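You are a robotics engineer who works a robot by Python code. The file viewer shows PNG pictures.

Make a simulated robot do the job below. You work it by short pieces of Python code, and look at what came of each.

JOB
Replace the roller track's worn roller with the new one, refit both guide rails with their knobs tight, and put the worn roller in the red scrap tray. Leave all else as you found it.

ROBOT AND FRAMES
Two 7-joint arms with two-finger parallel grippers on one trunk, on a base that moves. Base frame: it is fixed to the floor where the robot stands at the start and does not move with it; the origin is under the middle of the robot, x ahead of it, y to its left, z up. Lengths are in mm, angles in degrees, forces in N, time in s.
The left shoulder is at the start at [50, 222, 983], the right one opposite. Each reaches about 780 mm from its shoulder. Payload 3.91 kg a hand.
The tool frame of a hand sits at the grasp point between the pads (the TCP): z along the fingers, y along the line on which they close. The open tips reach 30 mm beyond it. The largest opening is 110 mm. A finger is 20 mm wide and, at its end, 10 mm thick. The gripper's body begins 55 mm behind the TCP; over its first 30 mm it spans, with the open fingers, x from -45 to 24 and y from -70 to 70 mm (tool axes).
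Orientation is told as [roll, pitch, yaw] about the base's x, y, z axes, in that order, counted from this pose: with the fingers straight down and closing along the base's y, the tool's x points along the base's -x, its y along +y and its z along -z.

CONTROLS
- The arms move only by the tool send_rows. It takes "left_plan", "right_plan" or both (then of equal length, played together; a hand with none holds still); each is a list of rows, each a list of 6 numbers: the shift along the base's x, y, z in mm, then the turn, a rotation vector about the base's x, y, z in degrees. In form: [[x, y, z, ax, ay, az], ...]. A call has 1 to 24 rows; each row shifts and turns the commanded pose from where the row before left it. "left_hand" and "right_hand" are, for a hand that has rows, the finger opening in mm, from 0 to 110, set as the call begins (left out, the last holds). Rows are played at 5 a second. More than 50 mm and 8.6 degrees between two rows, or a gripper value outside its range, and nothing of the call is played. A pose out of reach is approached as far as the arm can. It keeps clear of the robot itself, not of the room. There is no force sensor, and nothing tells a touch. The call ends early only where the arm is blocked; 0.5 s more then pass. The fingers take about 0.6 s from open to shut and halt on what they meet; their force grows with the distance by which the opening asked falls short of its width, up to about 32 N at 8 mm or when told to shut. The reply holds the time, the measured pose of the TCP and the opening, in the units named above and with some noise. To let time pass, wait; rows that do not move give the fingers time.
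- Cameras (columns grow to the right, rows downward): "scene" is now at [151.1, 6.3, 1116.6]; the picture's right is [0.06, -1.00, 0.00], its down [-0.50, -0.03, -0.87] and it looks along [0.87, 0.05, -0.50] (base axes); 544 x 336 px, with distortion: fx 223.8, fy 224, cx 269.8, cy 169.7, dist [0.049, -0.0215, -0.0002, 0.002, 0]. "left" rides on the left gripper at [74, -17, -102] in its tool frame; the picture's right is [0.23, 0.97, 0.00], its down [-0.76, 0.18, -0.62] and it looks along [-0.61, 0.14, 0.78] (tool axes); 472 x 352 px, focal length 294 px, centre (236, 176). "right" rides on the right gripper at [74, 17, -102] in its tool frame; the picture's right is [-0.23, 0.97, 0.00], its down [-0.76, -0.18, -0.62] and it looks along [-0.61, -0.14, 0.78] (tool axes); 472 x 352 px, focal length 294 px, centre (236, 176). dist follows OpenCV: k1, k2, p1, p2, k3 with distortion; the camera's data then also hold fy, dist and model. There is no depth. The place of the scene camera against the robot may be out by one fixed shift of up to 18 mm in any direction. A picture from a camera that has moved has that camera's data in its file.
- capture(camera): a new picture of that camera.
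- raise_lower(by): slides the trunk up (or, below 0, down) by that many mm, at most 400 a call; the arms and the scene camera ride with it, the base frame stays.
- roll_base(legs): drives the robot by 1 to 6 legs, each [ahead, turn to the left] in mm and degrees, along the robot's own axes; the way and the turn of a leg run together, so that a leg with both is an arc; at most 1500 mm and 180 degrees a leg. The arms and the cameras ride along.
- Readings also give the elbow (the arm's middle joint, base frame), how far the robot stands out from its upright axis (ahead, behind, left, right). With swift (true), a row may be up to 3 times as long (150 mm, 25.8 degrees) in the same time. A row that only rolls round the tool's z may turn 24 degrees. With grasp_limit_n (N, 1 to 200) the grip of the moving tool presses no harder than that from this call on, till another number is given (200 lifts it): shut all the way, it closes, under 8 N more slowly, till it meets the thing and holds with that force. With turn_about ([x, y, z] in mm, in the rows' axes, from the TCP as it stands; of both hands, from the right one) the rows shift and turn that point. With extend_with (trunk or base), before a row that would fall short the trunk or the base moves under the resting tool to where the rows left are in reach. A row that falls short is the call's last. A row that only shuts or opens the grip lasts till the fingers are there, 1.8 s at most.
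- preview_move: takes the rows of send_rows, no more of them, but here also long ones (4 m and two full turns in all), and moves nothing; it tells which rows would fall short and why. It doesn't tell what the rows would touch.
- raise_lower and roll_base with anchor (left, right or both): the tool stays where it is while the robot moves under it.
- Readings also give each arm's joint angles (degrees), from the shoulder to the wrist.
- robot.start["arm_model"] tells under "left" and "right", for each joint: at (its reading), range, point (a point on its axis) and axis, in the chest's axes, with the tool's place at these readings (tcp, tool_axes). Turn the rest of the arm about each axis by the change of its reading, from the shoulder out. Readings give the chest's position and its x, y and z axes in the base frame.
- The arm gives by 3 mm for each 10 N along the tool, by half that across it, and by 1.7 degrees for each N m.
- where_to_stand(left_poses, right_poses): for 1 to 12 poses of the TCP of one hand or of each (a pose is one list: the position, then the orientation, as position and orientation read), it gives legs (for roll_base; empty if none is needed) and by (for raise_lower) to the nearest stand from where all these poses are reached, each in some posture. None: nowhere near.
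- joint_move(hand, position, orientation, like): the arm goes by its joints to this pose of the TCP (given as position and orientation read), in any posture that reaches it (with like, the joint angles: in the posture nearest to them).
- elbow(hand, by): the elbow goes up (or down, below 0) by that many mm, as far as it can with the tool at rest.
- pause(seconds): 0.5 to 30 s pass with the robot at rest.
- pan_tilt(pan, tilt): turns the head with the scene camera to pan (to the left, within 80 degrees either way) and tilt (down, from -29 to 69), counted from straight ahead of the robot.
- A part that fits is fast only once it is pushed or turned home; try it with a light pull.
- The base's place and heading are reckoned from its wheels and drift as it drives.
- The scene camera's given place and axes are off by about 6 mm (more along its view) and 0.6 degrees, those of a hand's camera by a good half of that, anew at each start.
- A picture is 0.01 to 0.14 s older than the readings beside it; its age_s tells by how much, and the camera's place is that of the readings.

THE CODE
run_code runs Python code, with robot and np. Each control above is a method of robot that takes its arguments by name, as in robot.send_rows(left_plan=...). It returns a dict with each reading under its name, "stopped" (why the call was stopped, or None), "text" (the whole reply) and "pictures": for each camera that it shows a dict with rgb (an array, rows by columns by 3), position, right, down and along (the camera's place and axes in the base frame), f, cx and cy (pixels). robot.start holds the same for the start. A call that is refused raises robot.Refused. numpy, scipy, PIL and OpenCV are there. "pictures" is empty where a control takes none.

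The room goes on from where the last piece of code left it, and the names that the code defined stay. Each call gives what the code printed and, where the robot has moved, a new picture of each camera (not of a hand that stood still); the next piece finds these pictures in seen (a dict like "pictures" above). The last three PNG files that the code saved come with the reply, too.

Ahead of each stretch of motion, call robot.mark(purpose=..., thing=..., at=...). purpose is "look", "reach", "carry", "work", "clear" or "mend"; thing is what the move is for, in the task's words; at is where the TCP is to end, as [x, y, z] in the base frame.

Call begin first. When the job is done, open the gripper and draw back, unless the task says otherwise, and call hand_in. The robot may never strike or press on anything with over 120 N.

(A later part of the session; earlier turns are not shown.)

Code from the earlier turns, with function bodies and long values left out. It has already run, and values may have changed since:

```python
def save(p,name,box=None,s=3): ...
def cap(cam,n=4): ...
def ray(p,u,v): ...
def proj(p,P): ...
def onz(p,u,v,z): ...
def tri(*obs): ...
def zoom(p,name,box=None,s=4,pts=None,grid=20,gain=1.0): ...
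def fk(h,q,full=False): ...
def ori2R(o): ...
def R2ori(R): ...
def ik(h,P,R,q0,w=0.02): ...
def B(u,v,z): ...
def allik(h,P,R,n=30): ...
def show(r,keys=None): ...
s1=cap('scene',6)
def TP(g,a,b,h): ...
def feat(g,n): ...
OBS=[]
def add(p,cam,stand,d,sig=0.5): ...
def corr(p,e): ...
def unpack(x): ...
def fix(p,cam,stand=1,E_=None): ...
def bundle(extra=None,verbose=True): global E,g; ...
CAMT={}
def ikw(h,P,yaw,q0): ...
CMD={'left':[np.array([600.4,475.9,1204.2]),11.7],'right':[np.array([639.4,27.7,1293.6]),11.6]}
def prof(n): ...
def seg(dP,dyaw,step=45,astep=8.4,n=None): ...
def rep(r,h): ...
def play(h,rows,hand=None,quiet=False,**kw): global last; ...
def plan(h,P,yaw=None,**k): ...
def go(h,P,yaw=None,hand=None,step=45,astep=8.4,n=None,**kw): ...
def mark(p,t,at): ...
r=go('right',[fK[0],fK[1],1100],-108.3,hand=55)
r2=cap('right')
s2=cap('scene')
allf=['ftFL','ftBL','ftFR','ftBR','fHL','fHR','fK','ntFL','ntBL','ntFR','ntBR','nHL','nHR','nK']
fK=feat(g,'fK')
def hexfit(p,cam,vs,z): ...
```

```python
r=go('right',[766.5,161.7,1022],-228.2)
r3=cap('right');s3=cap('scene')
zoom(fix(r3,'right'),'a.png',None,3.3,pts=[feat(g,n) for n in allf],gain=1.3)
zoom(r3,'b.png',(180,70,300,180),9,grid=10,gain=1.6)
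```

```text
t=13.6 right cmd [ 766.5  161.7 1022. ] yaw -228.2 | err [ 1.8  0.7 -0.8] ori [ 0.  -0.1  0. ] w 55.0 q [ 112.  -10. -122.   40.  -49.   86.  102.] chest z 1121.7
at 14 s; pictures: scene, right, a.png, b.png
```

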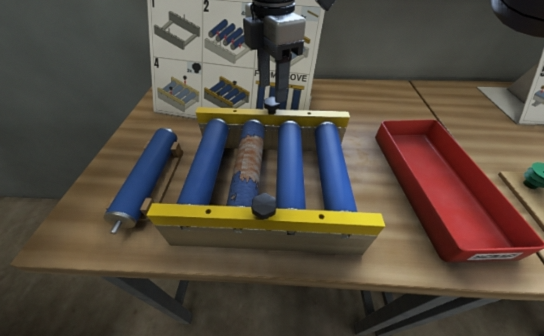

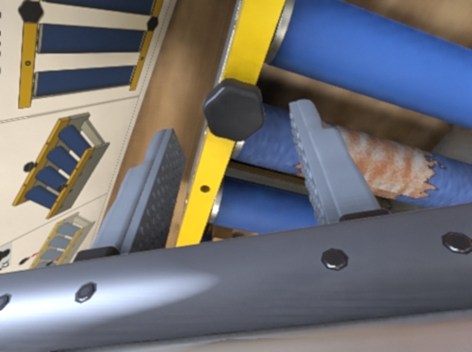

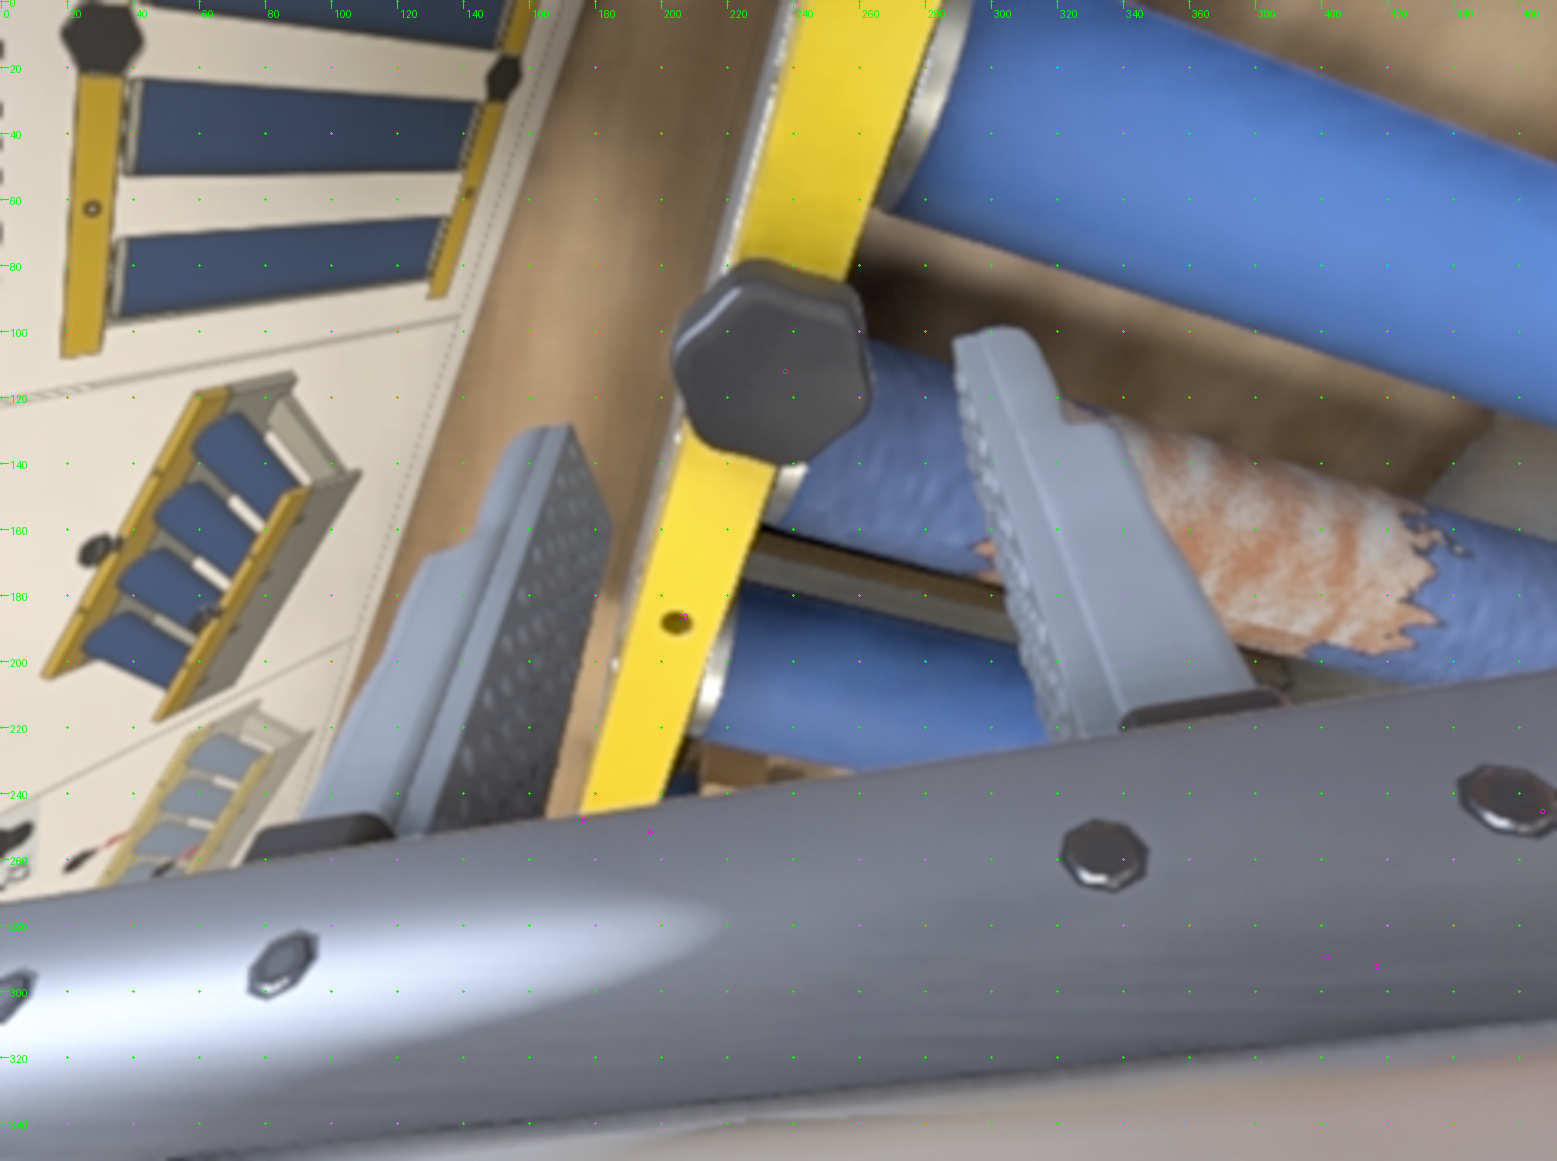

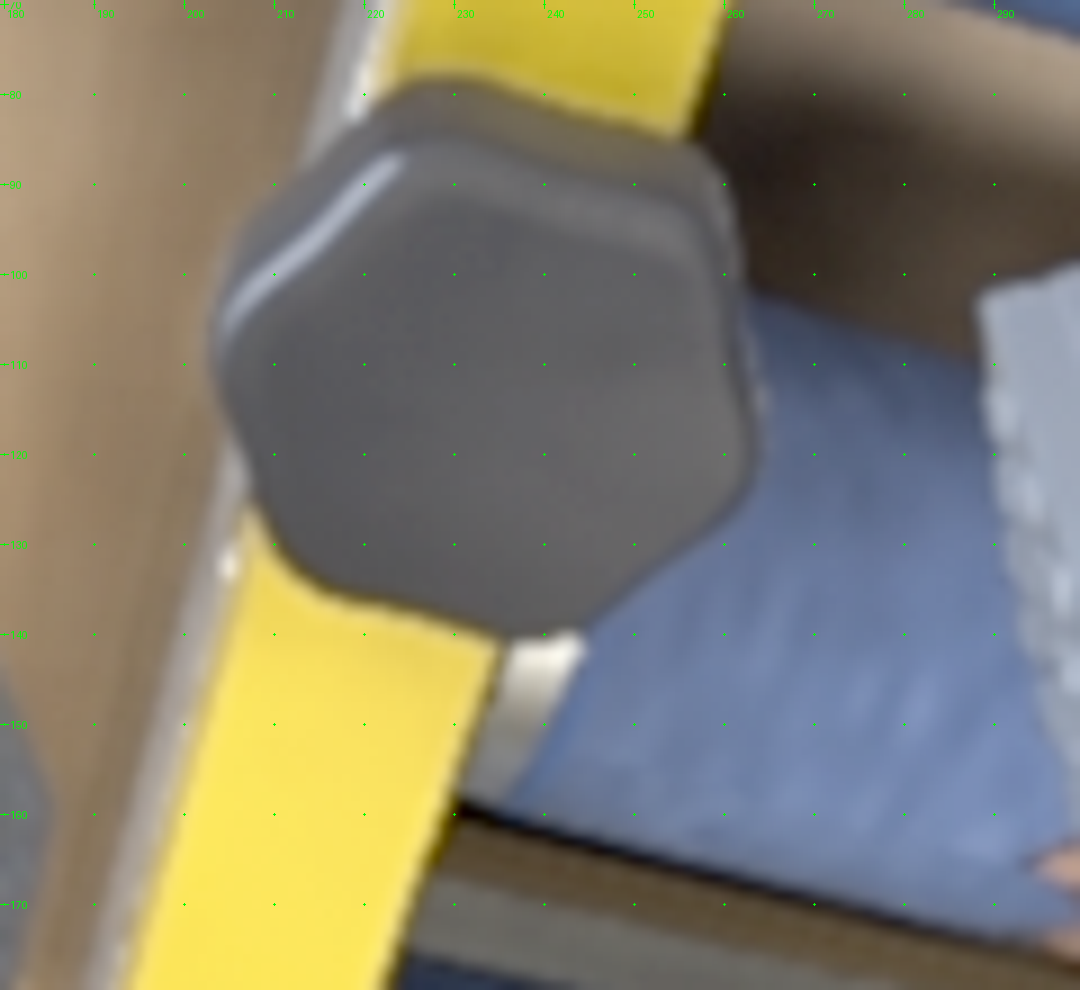

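```python
add(r3,'right',1,dict(fK=(234.5,113),fHL=(204.7,188.2)))
def tipf(sx,sy,w): return lambda g: np.array([sx*10,sy*(w/2+g['ks']*3),30.])
for uv,a in [((288.3,102.5),(1,1,55)),((172.5,128.3),(1,-1,55)),((185.3,158),(-1,-1,55)),((351,91),(1,1,110)),((351,129),(-1,1,110)),((121.5,141),(1,-1,110)),((137,168),(-1,-1,110))]:
    OBS.append((CAMT['right'],'right',1,tipf(*a),np.array(uv),1.2))
for uv,a in [((117.5,88),(1,-1,110)),((118,125),(-1,-1,110)),((353,137),(1,1,110)),((336,167),(-1,1,110))]:
    OBS.append((CAMT['left'],'left',1,tipf(*a),np.array(uv),1.2))
bundle();fK=feat(g,'fK');print(fK)
def tcp_cam(p,h):
    Mb=np.stack([p['right'],p['down'],p['along']],1);c=CAMT[h];Mt=np.stack([c['right'],c['down'],c['along']],1)
    R=Mb@np.linalg.inv(Mt);return p['position']-R@c['position'],R
for p in [r2,r3]:
    P,R=tcp_cam(p,'right');print(P,R2ori(R))
```

```text
{'x': (648.23, 0.42), 'y': (137.23, 0.31), 'z': (852.73, 1.15), 'yaw': (11.63, 0.12), 'L': (159.45, 0.33), 'w': (9.56, 0.19), 'D': (122.31, 0.4), 'h1': (68.51, 0.82), 'h2': (95.98, 0.7), 'a': (78.09, 0.32), 'h3': (120.73, 0.85), 'ks': (0.43, 0.11)}
{'ax0': array([474. , 345.3, 885.5]), 'ax1': array([728.2, 398.3, 885. ]), 'shBL': array([819.3, 513.4, 856.3]), 'sh4': array([891.8, 372.4, 975.7]), 'sh5': array([893. , 237.5, 977.5])}
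{'scene': [-1.31, -3.8, 9.71, -0.08, 0.29, -0.05], 'left': [0.17, -0.59, 7.07, 0.13, -0.33, 0.14], 'right': [1.43, -2.42, 4.68, -0.33, -0.09, -0.02], 'shift': [-1.05, 6.91, 1.04], 'odo': [1.31, 0.22, -0.1]}
rms 0.6238192763450016
[768.  161.9 973.5]
[ 766.1  160.5 1100.2] [  -0.1    0.  -108.2]
[ 767.3  163.6 1021. ] [  0.1  -0.2 131.8]
at 14 s; pictures: none, as the robot has not moved
```

```python
FK=np.array([766.6,161.0,987.])
r=go('right',FK,step=15)
mark('work','far guide rail knob',FK)
r=play('right',[[0]*6],hand=0)
r4=cap('right');s4=cap('scene');print(tcp_cam(r4,'right')[0])
zoom(r4,'a.png',(150,60,330,230),6,grid=10,gain=1.6)
zoom(s4,'b.png',(230,60,320,130),10,grid=10,gain=1.6)
```

```text
t=14.8 right cmd [766.6 161.  987. ] yaw -228.2 | err [ 1.1 -0.4  0. ] ori [ 0.  -0.1  0.1] w 55.0 q [ 109.   -9. -123.   43.  -50.   82.  103.] chest z 1121.7
t=15.3 right cmd [766.6 161.  987. ] yaw -228.2 | err [1.6 0.1 0.2] ori [-0.1 -0.1  0.1] w 33.2 q [ 109.   -9. -123.   43.  -50.   82.  103.] chest z 1121.7
[768.1 160.9 986.2]
at 15 s; pictures: scene, right, a.png, b.png
```

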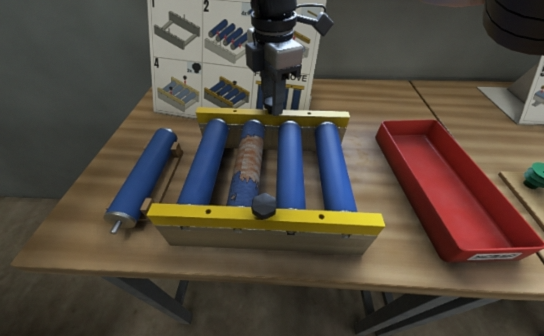

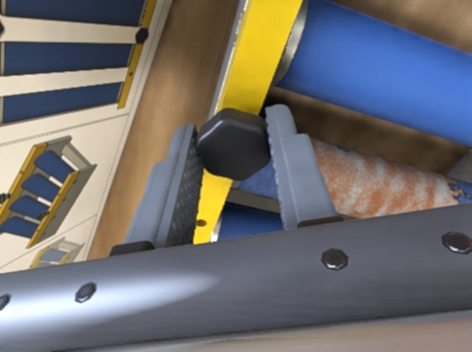

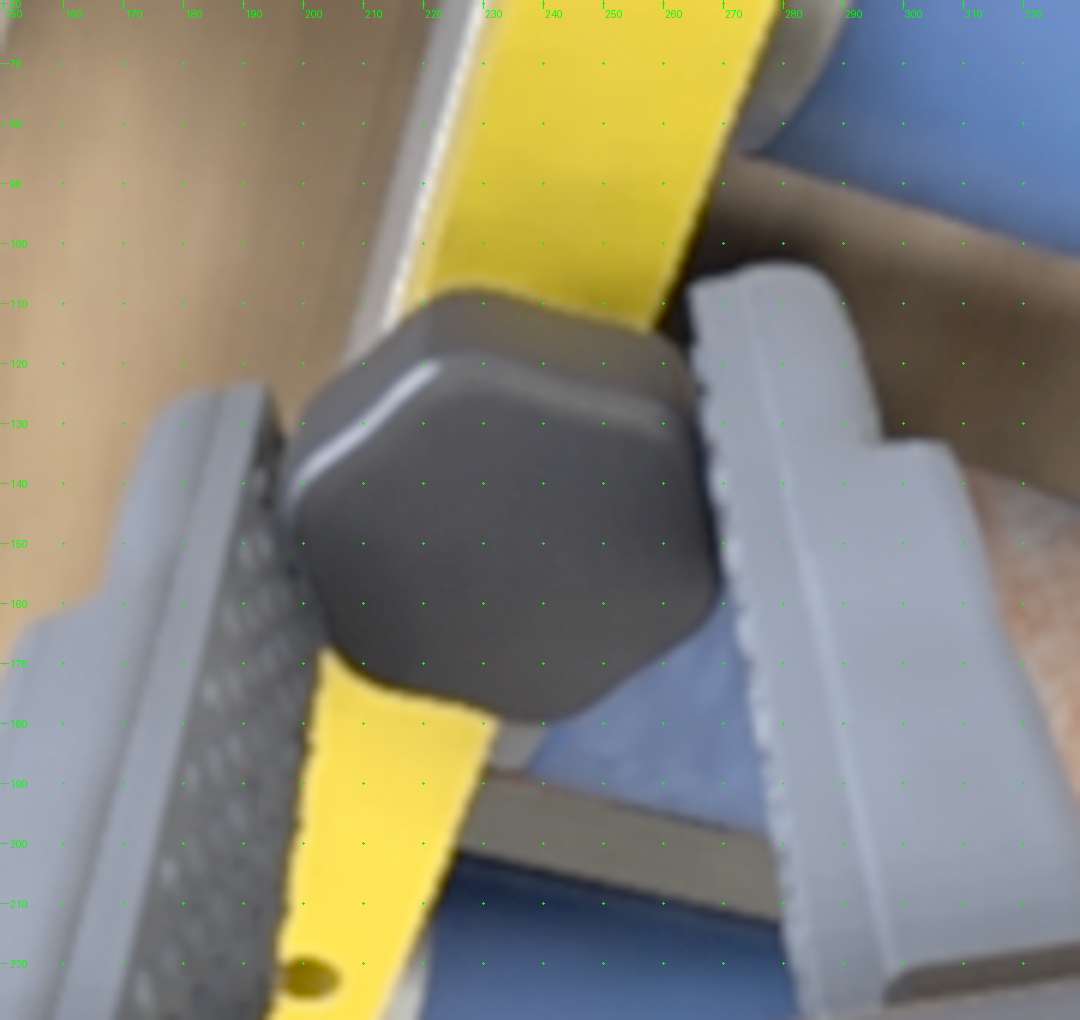

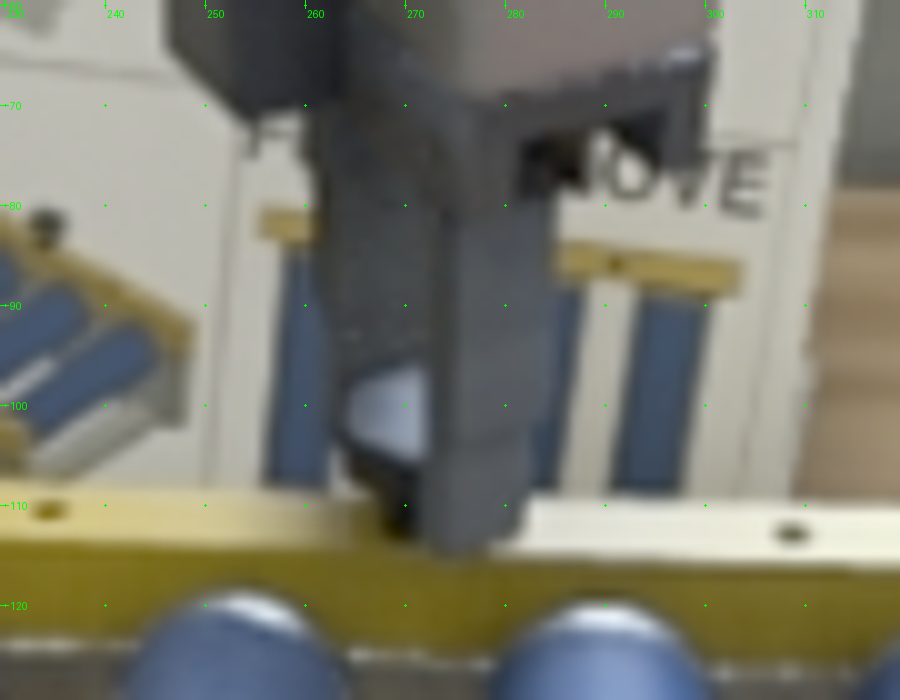

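```python
def roll(d,st=20):
    n=1
    while abs(d)*prof(n).max()>st: n+=1
    return [[0,0,0,0,0,d*w] for w in prof(n)]
r=play('right',roll(60,8))
r5=cap('right');s5=cap('scene');print(tcp_cam(r5,'right')[0])
zoom(r5,'a.png',(150,60,330,230),6,grid=10,gain=1.6)
zoom(fix(s5,'scene'),'b.png',(140,85,400,265),5,grid=0,pts=[feat(g,n) for n in allf])
```

```text
t=17.8 right cmd [766.6 161.  987. ] yaw -168.2 | err [ 0.9  1.3 -0.8] ori [-0.2  0.1 -0.3] w 33.2 q [ 106.   -8. -116.   43.  -58.   84.   45.] chest z 1121.7
[767.4 162.2 986.2]
at 18 s; pictures: scene, right, a.png, b.png
```

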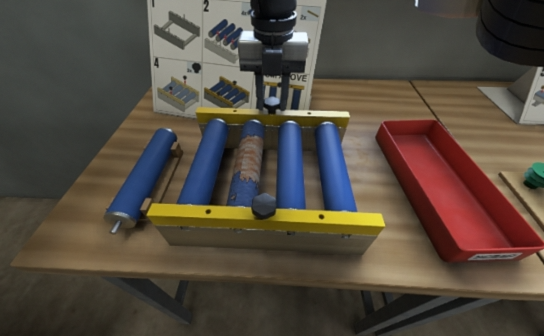

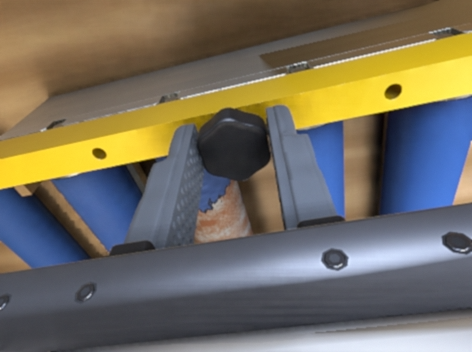

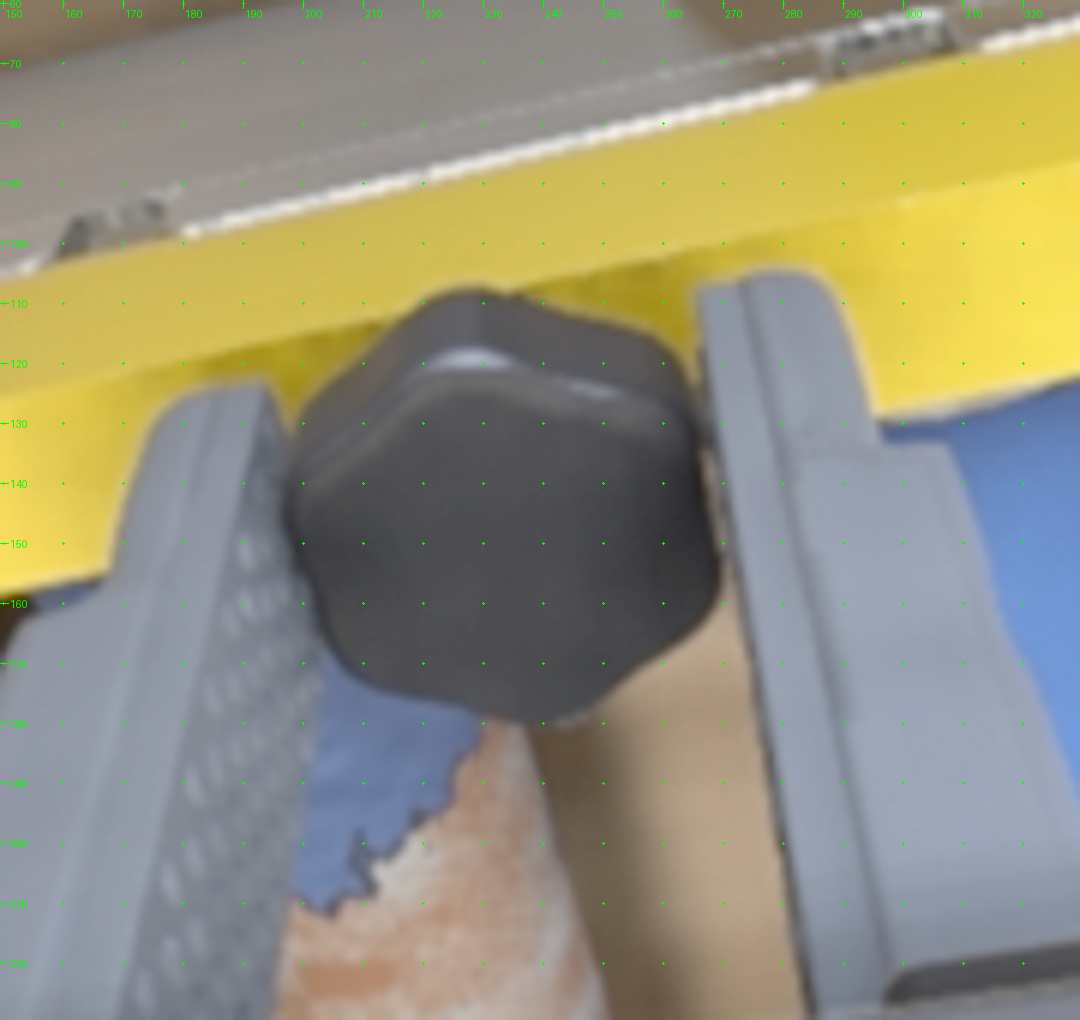

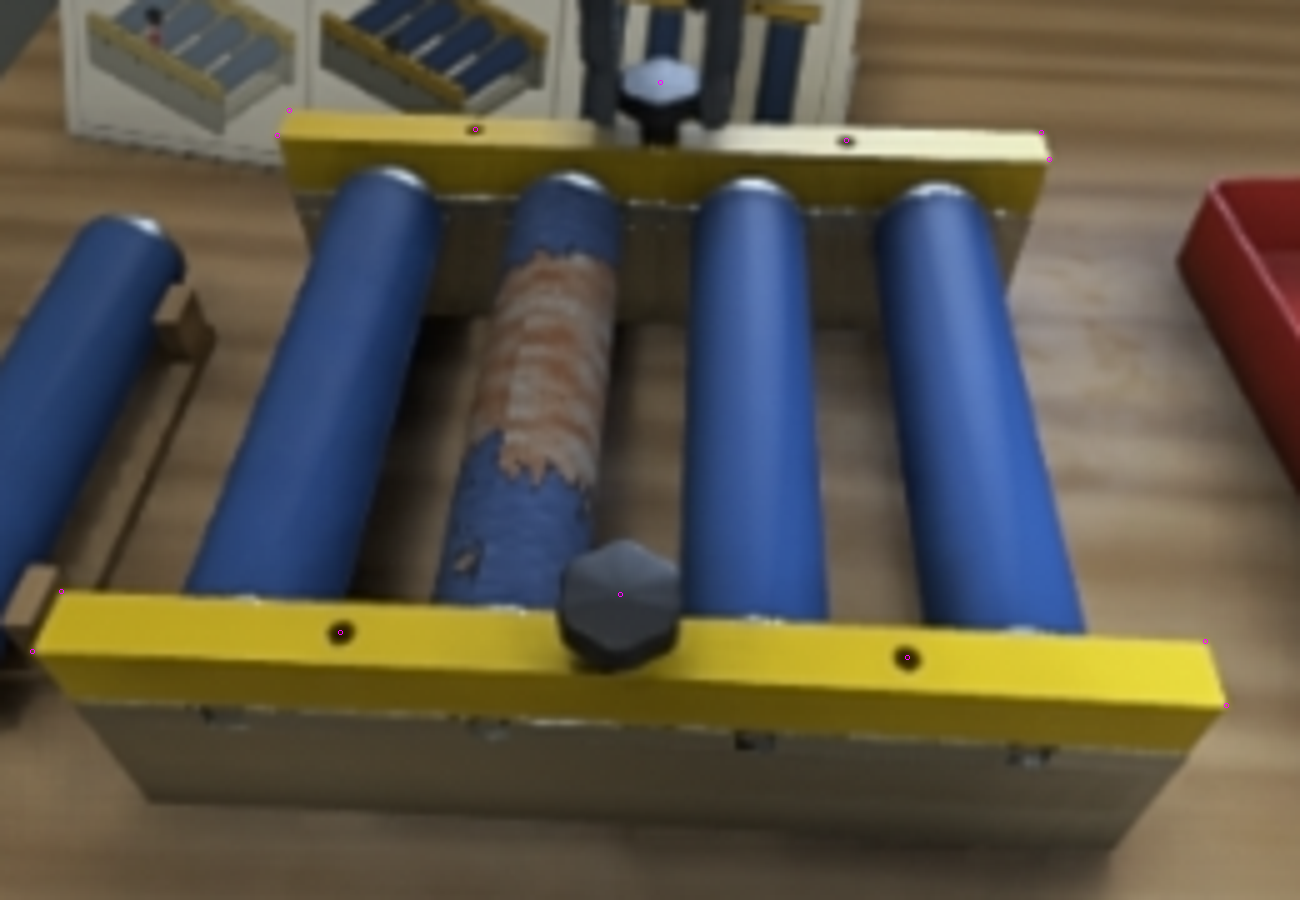

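```python
rows=roll(200,22); rows.insert(len(rows),[0,0,2.5,0,0,0])
r=play('right',rows)
r6=cap('right');s6=cap('scene');print(tcp_cam(r6,'right')[0])
zoom(r6,'a.png',(150,60,330,230),6,grid=10,gain=1.6)
zoom(s6,'b.png',(230,60,320,130),10,grid=10,gain=1.6)
```

```text
t=20.9 right cmd [766.6 161.  989.5] yaw 31.8 | err [ 0.5  0.8 -1.7] ori [-0.1  0.   0.2] w 33.2 q [ 101.   -6. -102.   43.  -74.   90. -153.] chest z 1122.1
[766.6 161.2 987.6]
at 21 s; pictures: scene, right, a.png, b.png
```

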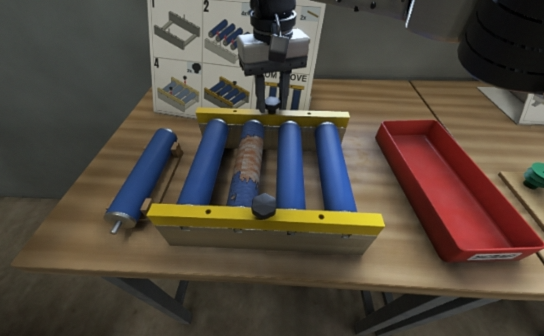

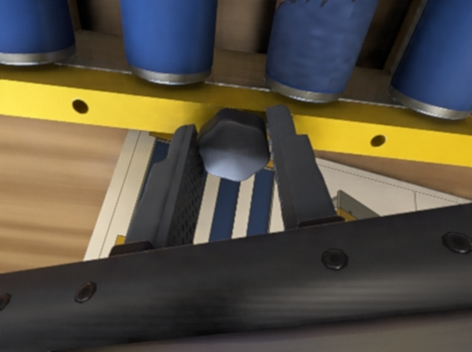

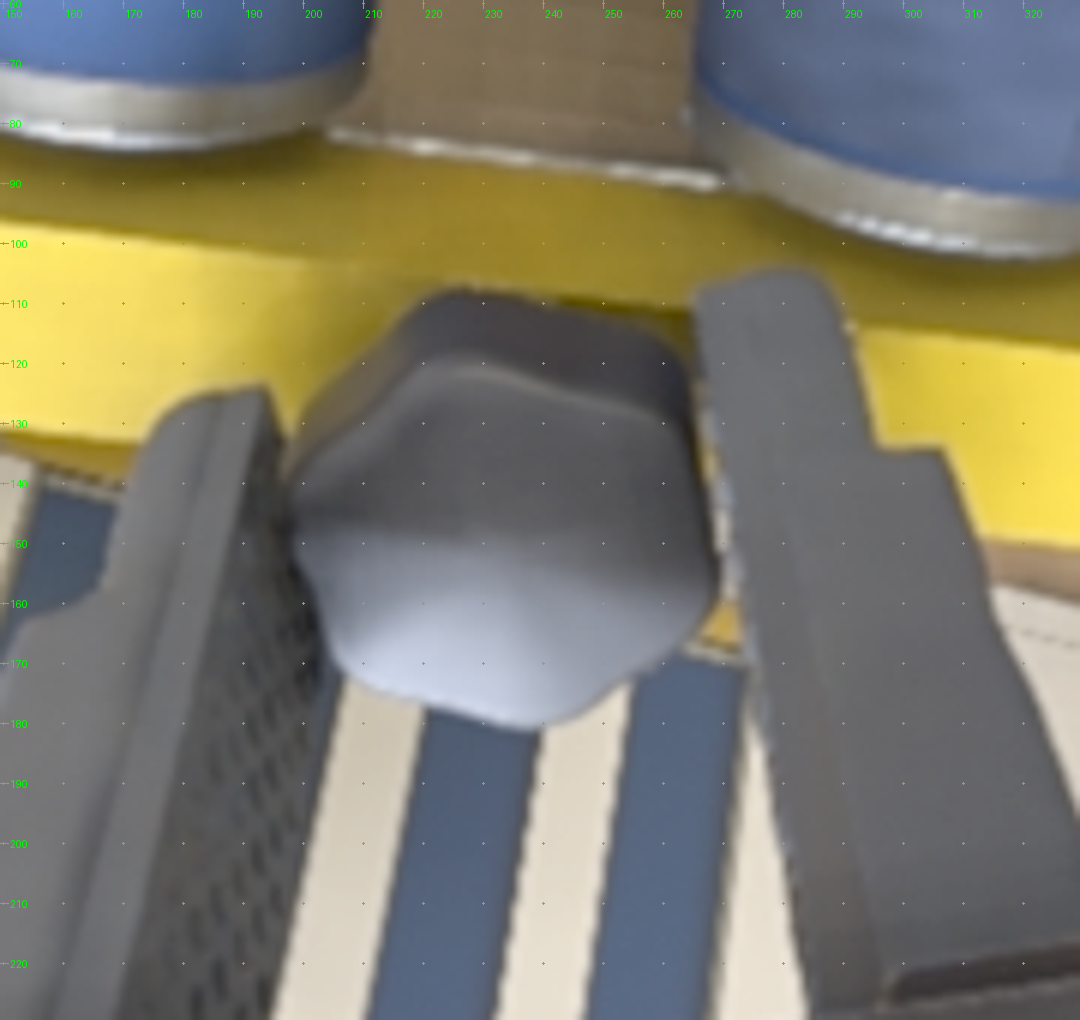

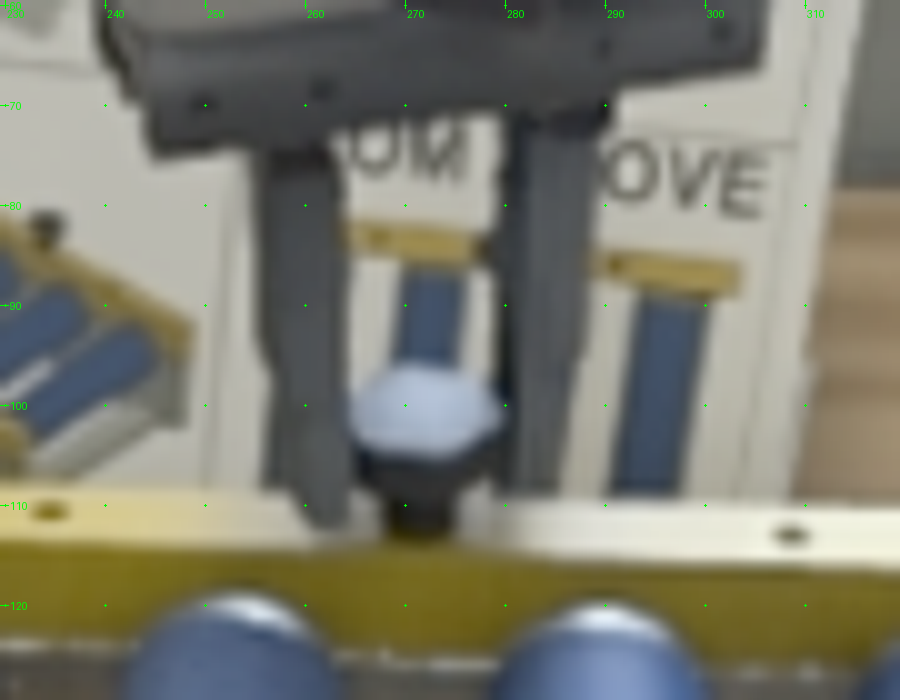

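```python
Z6=[0]*6
TURN={'right':260,'left':0}
def unstroke(h,zgrip,deg=300,lift=4.0):
    play(h,[Z6,[0,0,zgrip-CMD[h][0][2],0,0,0]]+roll(-deg,23.5),hand=46)
    r=play(h,[Z6]+roll(deg,23.5)+[[0,0,lift,0,0,0]],hand=0);TURN[h]+=deg
    p=cap(h);print('turned',TURN[h],'tcp by cam',tcp_cam(p,h)[0]);return p
r7=unstroke('right',988.2);s7=cap('scene')
zoom(r7,'a.png',(150,60,330,230),6,grid=10,gain=1.6)
zoom(s7,'b.png',(230,60,320,130),10,grid=10,gain=1.6)
```

```text
t=25.1 right cmd [766.6 161.  988.2] yaw -268.2 | err [ 0.7  0.9 -0.1] ori [ 0.   0.  -0.2] w 46.1 q [ 109.  -10. -124.   43.  -50.   81.  143.] chest z 1125.4
t=29.2 right cmd [766.6 161.  992.2] yaw 31.8 | err [ 1.3  0.  -3.1] ori [0.  0.1 0.1] w 33.1 q [ 100.   -6.  -98.   43.  -77.   91. -152.] chest z 1125.2
turned 560 tcp by cam [767.1 163.1 988.1]
at 29 s; pictures: scene, a.png, b.png
```

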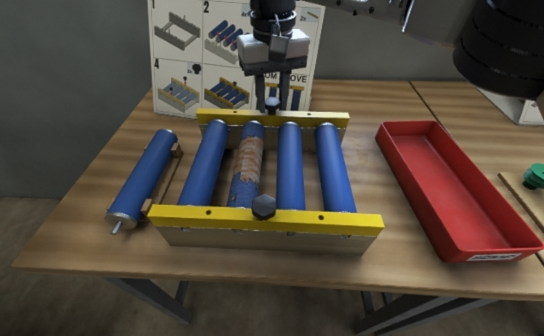

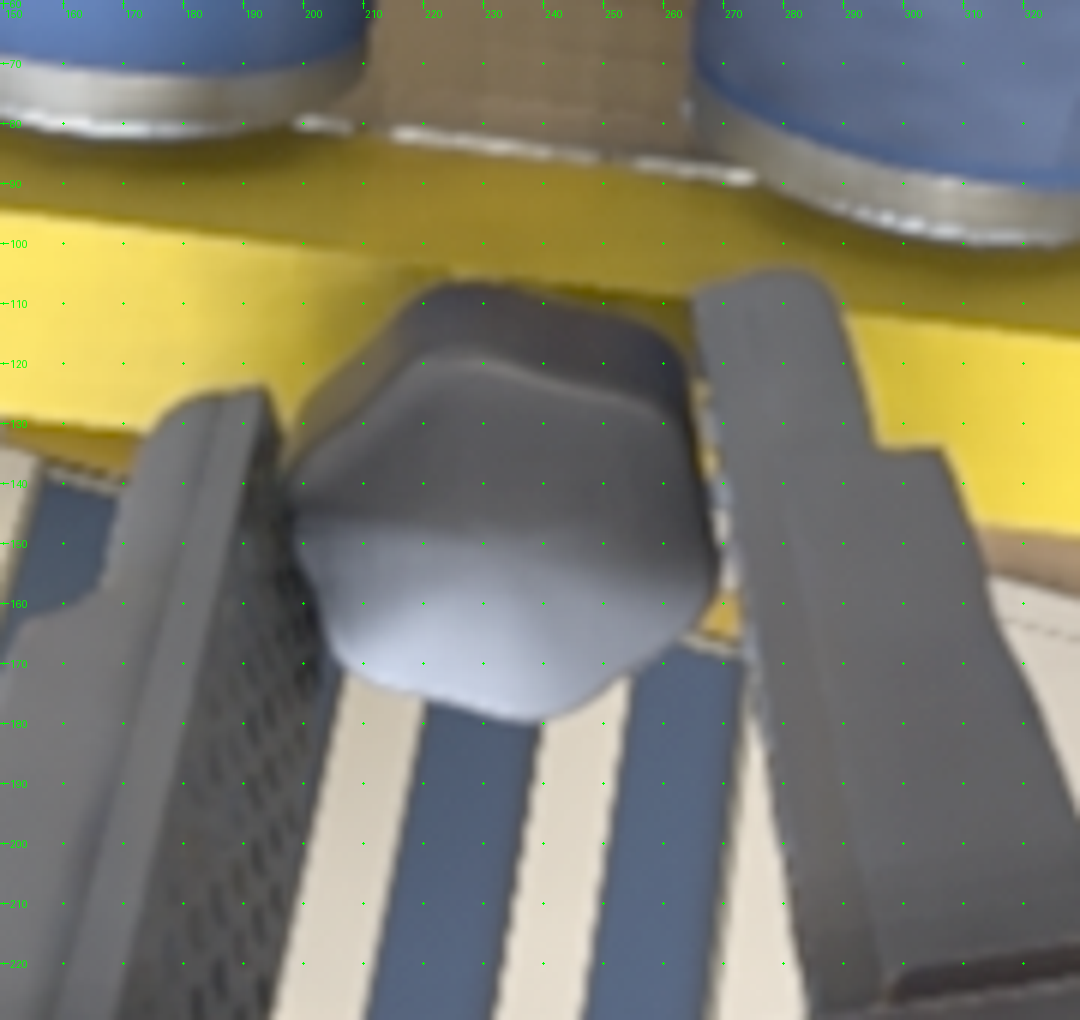

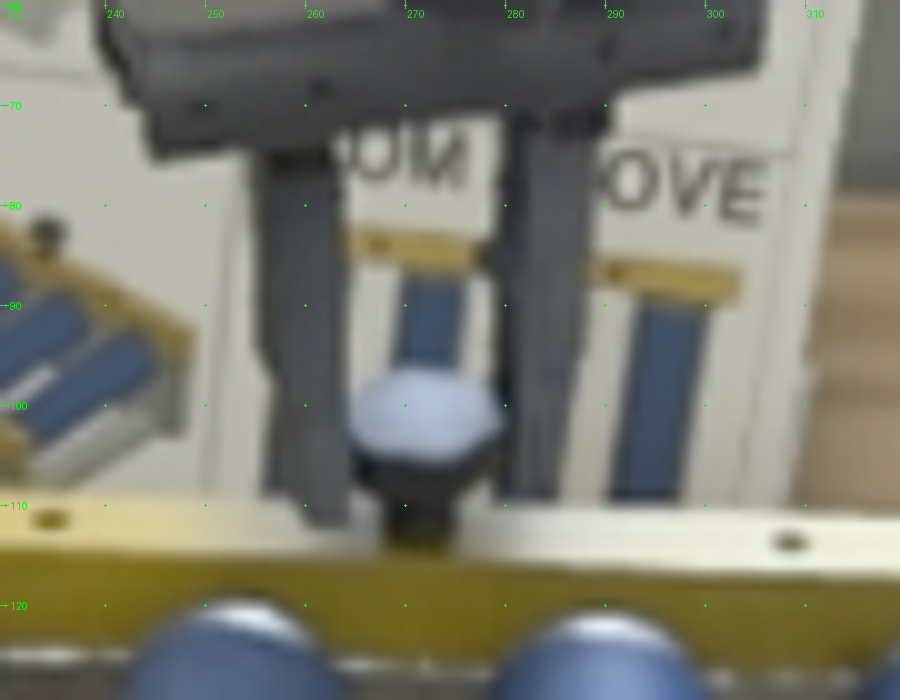

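```python
def zerr(h,p): return 0.5*(last[h+'_position'][2]+tcp_cam(p,h)[0][2])-CMD[h][0][2]
for i in range(2):
    p=unstroke('right',987+TURN['right']/360*1.1,lift=4.5);e=zerr('right',p);print('zerr',e)
    if e>-1.8 or last['stopped']: break
r8=p;s8=cap('scene')
zoom(r8,'a.png',(150,60,330,230),6,grid=10,gain=1.6)
zoom(s8,'b.png',(230,60,320,130),10,grid=10,gain=1.6)
```

```text
t=33.4 right cmd [766.6 161.  988.7] yaw -268.2 | err [ 0.7  0.3 -0.9] ori [-0.2 -0.1  0.1] w 46.2 q [ 109.   -9. -123.   43.  -51.   82.  143.] chest z 1120.6
t=37.5 right cmd [766.6 161.  993.2] yaw 31.8 | err [ 1.9  0.5 -3.7] ori [-0.1  0.   0.1] w 33.1 q [ 100.   -6.  -99.   42.  -76.   91. -152.] chest z 1120.8
turned 860 tcp by cam [768.2 161.2 988.1]
zerr -4.397737297878621
t=41.9 right cmd [766.6 161.  989.6] yaw -268.2 | err [ 1.5  1.2 -2. ] ori [ 0.  -0.1 -0.1] w 46.2 q [ 108.   -9. -120.   43.  -53.   83.  144.] chest z 1121.0
t=46.2 right cmd [766.6 161.  994.1] yaw 31.8 | err [ 1.4 -0.9 -0.8] ori [0.1 0.1 0. ] w 33.1 q [ 100.   -6.  -98.   42.  -76.   91. -153.] chest z 1126.2
turned 1160 tcp by cam [767.  161.3 992.2]
zerr -1.3815022891193394
at 46 s; pictures: scene, right, a.png, b.png
```

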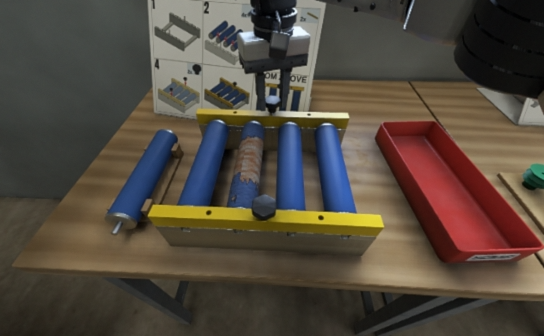

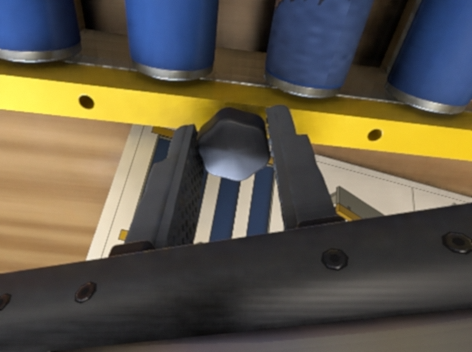

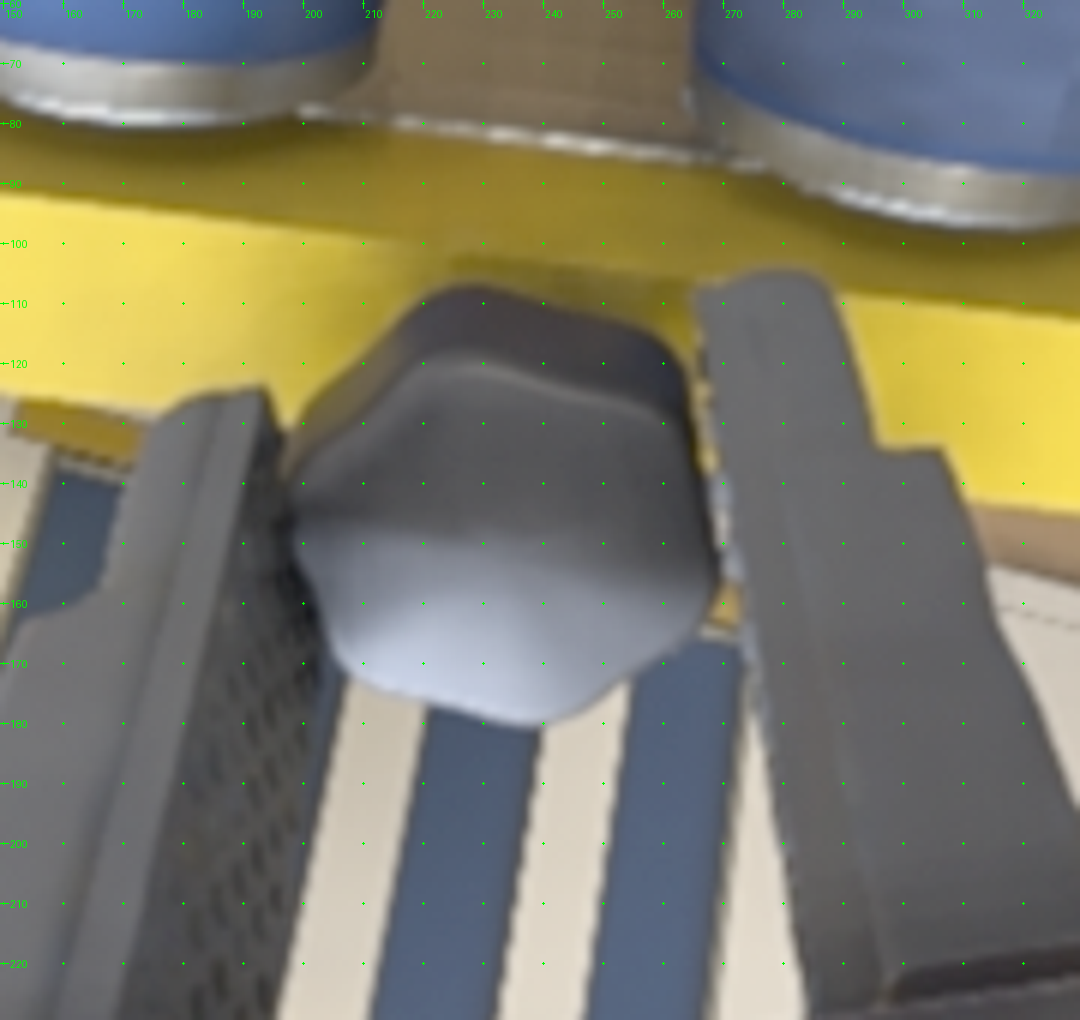

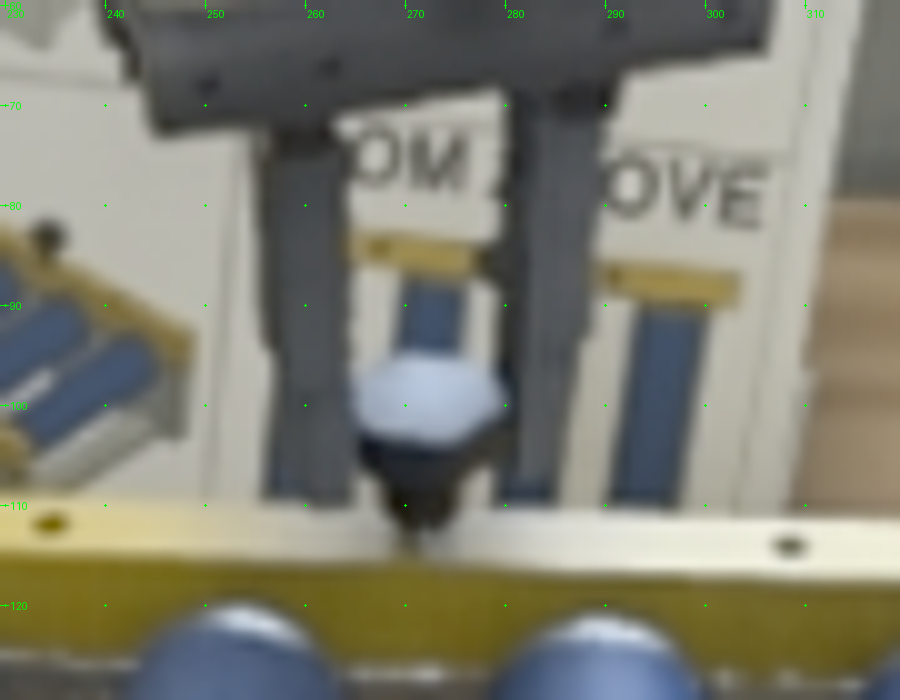

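```python
mark('carry','far guide rail knob',[FK[0],FK[1],1035])
r=go('right',[FK[0],FK[1],1035],step=12)
r9=cap('right');s9=cap('scene')
def AB(P):
    d=np.array(P)-[g['x'],g['y'],0];c,s=np.cos(np.radians(g['yaw'])),np.sin(np.radians(g['yaw']))
    return np.array([d[0]*c+d[1]*s,-d[0]*s+d[1]*c,d[2]])
def W(a,b,z): P=TP(g,a,b,0);P[2]=z;return P
q=fix(s1,'scene');zb=g['z']
for n,u,v,z in [('tray top FL',462,249.5,zb+44),('tray top BL',382.5,121.5,zb+44),('tray top BR',434,120,zb+44),('tray top FR',543,245,zb+44),('tray bot FL',445,260,zb),('tray bot BL',375,137,zb),
  ('bench FL',11,264.5,zb),('bench front',300,280,zb),('bench front',500,292,zb),('bench left',150,88,zb),('cradle far R',182.5,152.5,zb+4),('cradle',160,202,zb+4)]:
    print(n,AB(onz(q,u,v,z)))
for n in g['free']: print(n,AB(g['free'][n]))
print('sheet BR',AB(onz(fix(r2,'right'),315,54,zb)))
zoom(r9,'a.png',(150,40,330,210),6,grid=10,gain=1.6)
zoom(s9,'b.png',(230,60,320,130),10,grid=10,gain=1.6)
```

```text
t=47.8 right cmd [ 766.6  161.  1035. ] yaw 31.8 | err [ 1.6 -0.7  0.5] ori [ 0.1  0.1 -0.1] w 33.1 q [ 104.   -8.  -97.   38.  -75.   96. -155.] chest z 1126.3
tray top FL [-134.3 -286.1  896.7]
tray top BL [ 172.4 -261.2  896.7]
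tray top BR [ 183.  -381.6  896.7]
tray top FR [-121.5 -407.7  896.7]
tray bot FL [-133.1 -287.7  852.7]
tray bot BL [ 168.6 -258.5  852.7]
bench FL [-174.7  395.1  852.7]
bench front [-176.7  -57.   852.7]
bench front [-175.9 -345.4  852.7]
bench left [374.5 398.  852.7]
cradle far R [ 84.6 204.  856.7]
cradle [-51.9 204.6 856.7]
ax0 [-128.7  238.9  885.5]
ax1 [130.9 239.6 885. ]
shBL [243.4 333.9 856.3]
sh4 [286.  181.3 975.7]
sh5 [259.9  48.9 977.5]
sheet BR [168.1 -80.8 852.7]
at 48 s; pictures: scene, right, a.png, b.png
```

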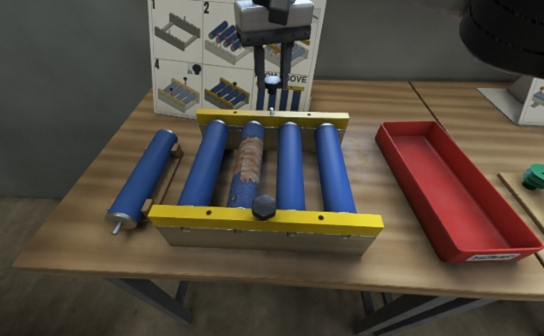

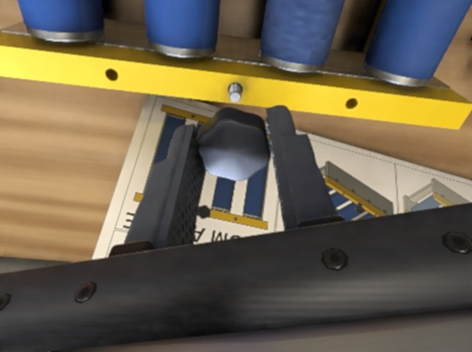

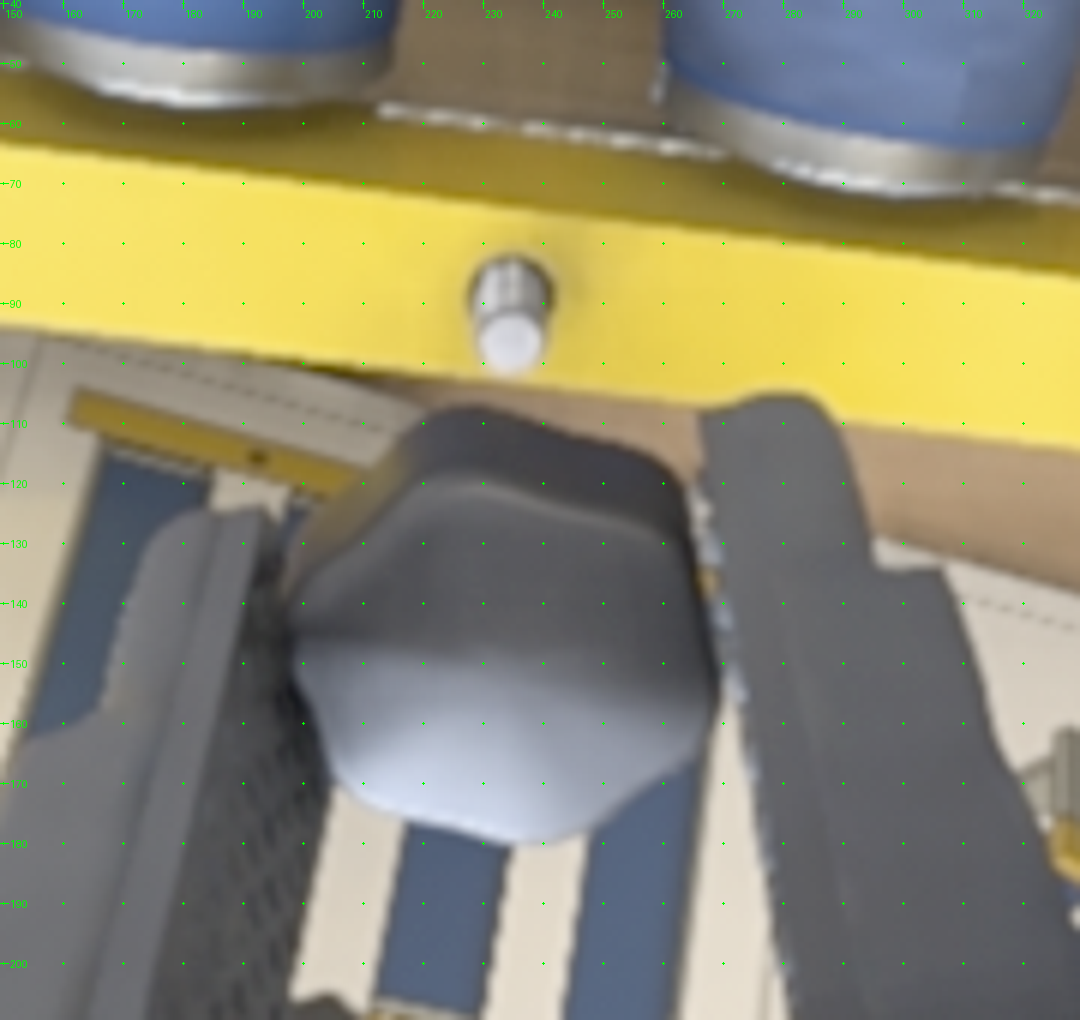

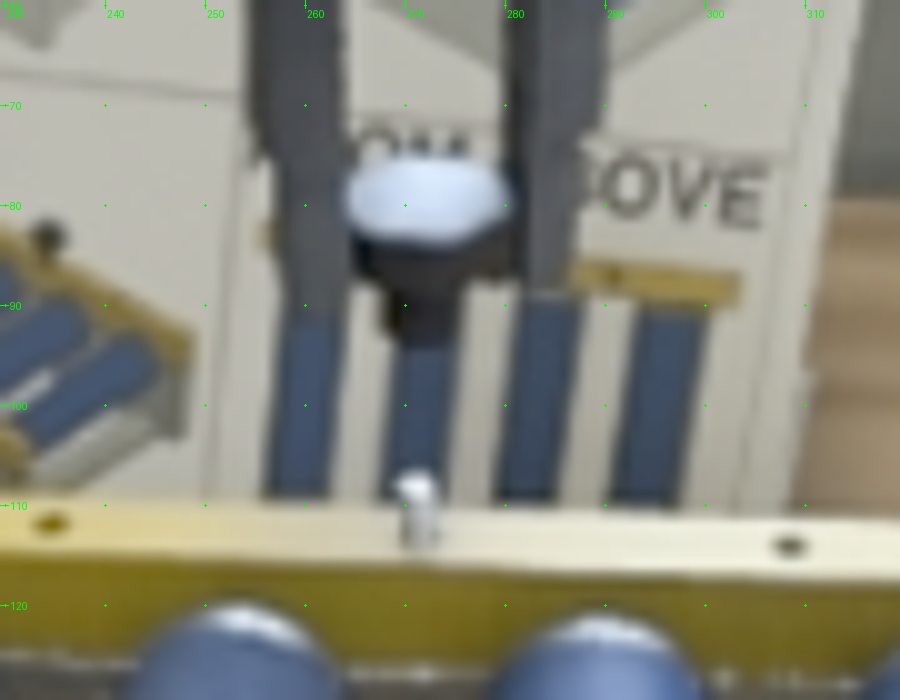

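```python
def path(h,wps,step=42,astep=8.3,blend=35,endslow=True):
    """flowing path through waypoints [(P,yaw)], corners rounded"""
    pts=[np.r_[CMD[h][0],CMD[h][1]]]+[np.r_[np.array(P,float),y] for P,y in wps]
    sc=np.array([1,1,1,step/astep])
    def dist(d): return max(np.linalg.norm(d[:3]),abs(d[3])*sc[3])
    dense=[pts[0]]
    for i in range(1,len(pts)-1):
        a,b,c=pts[i-1],pts[i],pts[i+1]
        r1=min(blend/dist(b-a),.5);r2=min(blend/dist(c-b),.5)
        p0=b+(a-b)*r1;p2=b+(c-b)*r2
        for t in np.linspace(0,1,9): dense.append((1-t)**2*p0+2*t*(1-t)*b+t*t*p2)
    dense.append(pts[-1]);dense=np.array(dense)
    s=np.r_[0,np.cumsum([dist(d) for d in np.diff(dense,axis=0)])]
    n=1
    while s[-1]*prof(n).max()>step: n+=1
    ss=np.r_[0,np.cumsum(prof(n))]*s[-1]
    Q=np.stack([np.interp(ss,s,dense[:,k]) for k in range(4)],1)
    return [[d[0],d[1],d[2],0,0,d[3]] for d in np.diff(Q,axis=0)]
Y0=11.7
KR=W(-70,-228,889.5)
mark('carry','far guide rail knob',KR)
r=play('right',path('right',[(W(-70,-228,1010),Y0),(W(-70,-228,905),Y0)],blend=50))
r10=cap('right');s10=cap('scene');print(tcp_cam(r10,'right')[0])
zoom(s10,'a.png',(340,120,470,260),8,grid=10,gain=1.4)
```

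```text
t=50.8 right cmd [ 625.6 -100.2  905. ] yaw 11.7 | err [ 1.4  0.4 -0.2] ori [ 0.2 -0.1  0.3] w 33.1 q [ 102.   55. -110.  124.  -90.   77. -112.] chest z 1123.7
[626.5 -99.5 903.5]
at 51 s; pictures: scene, right, a.png
```

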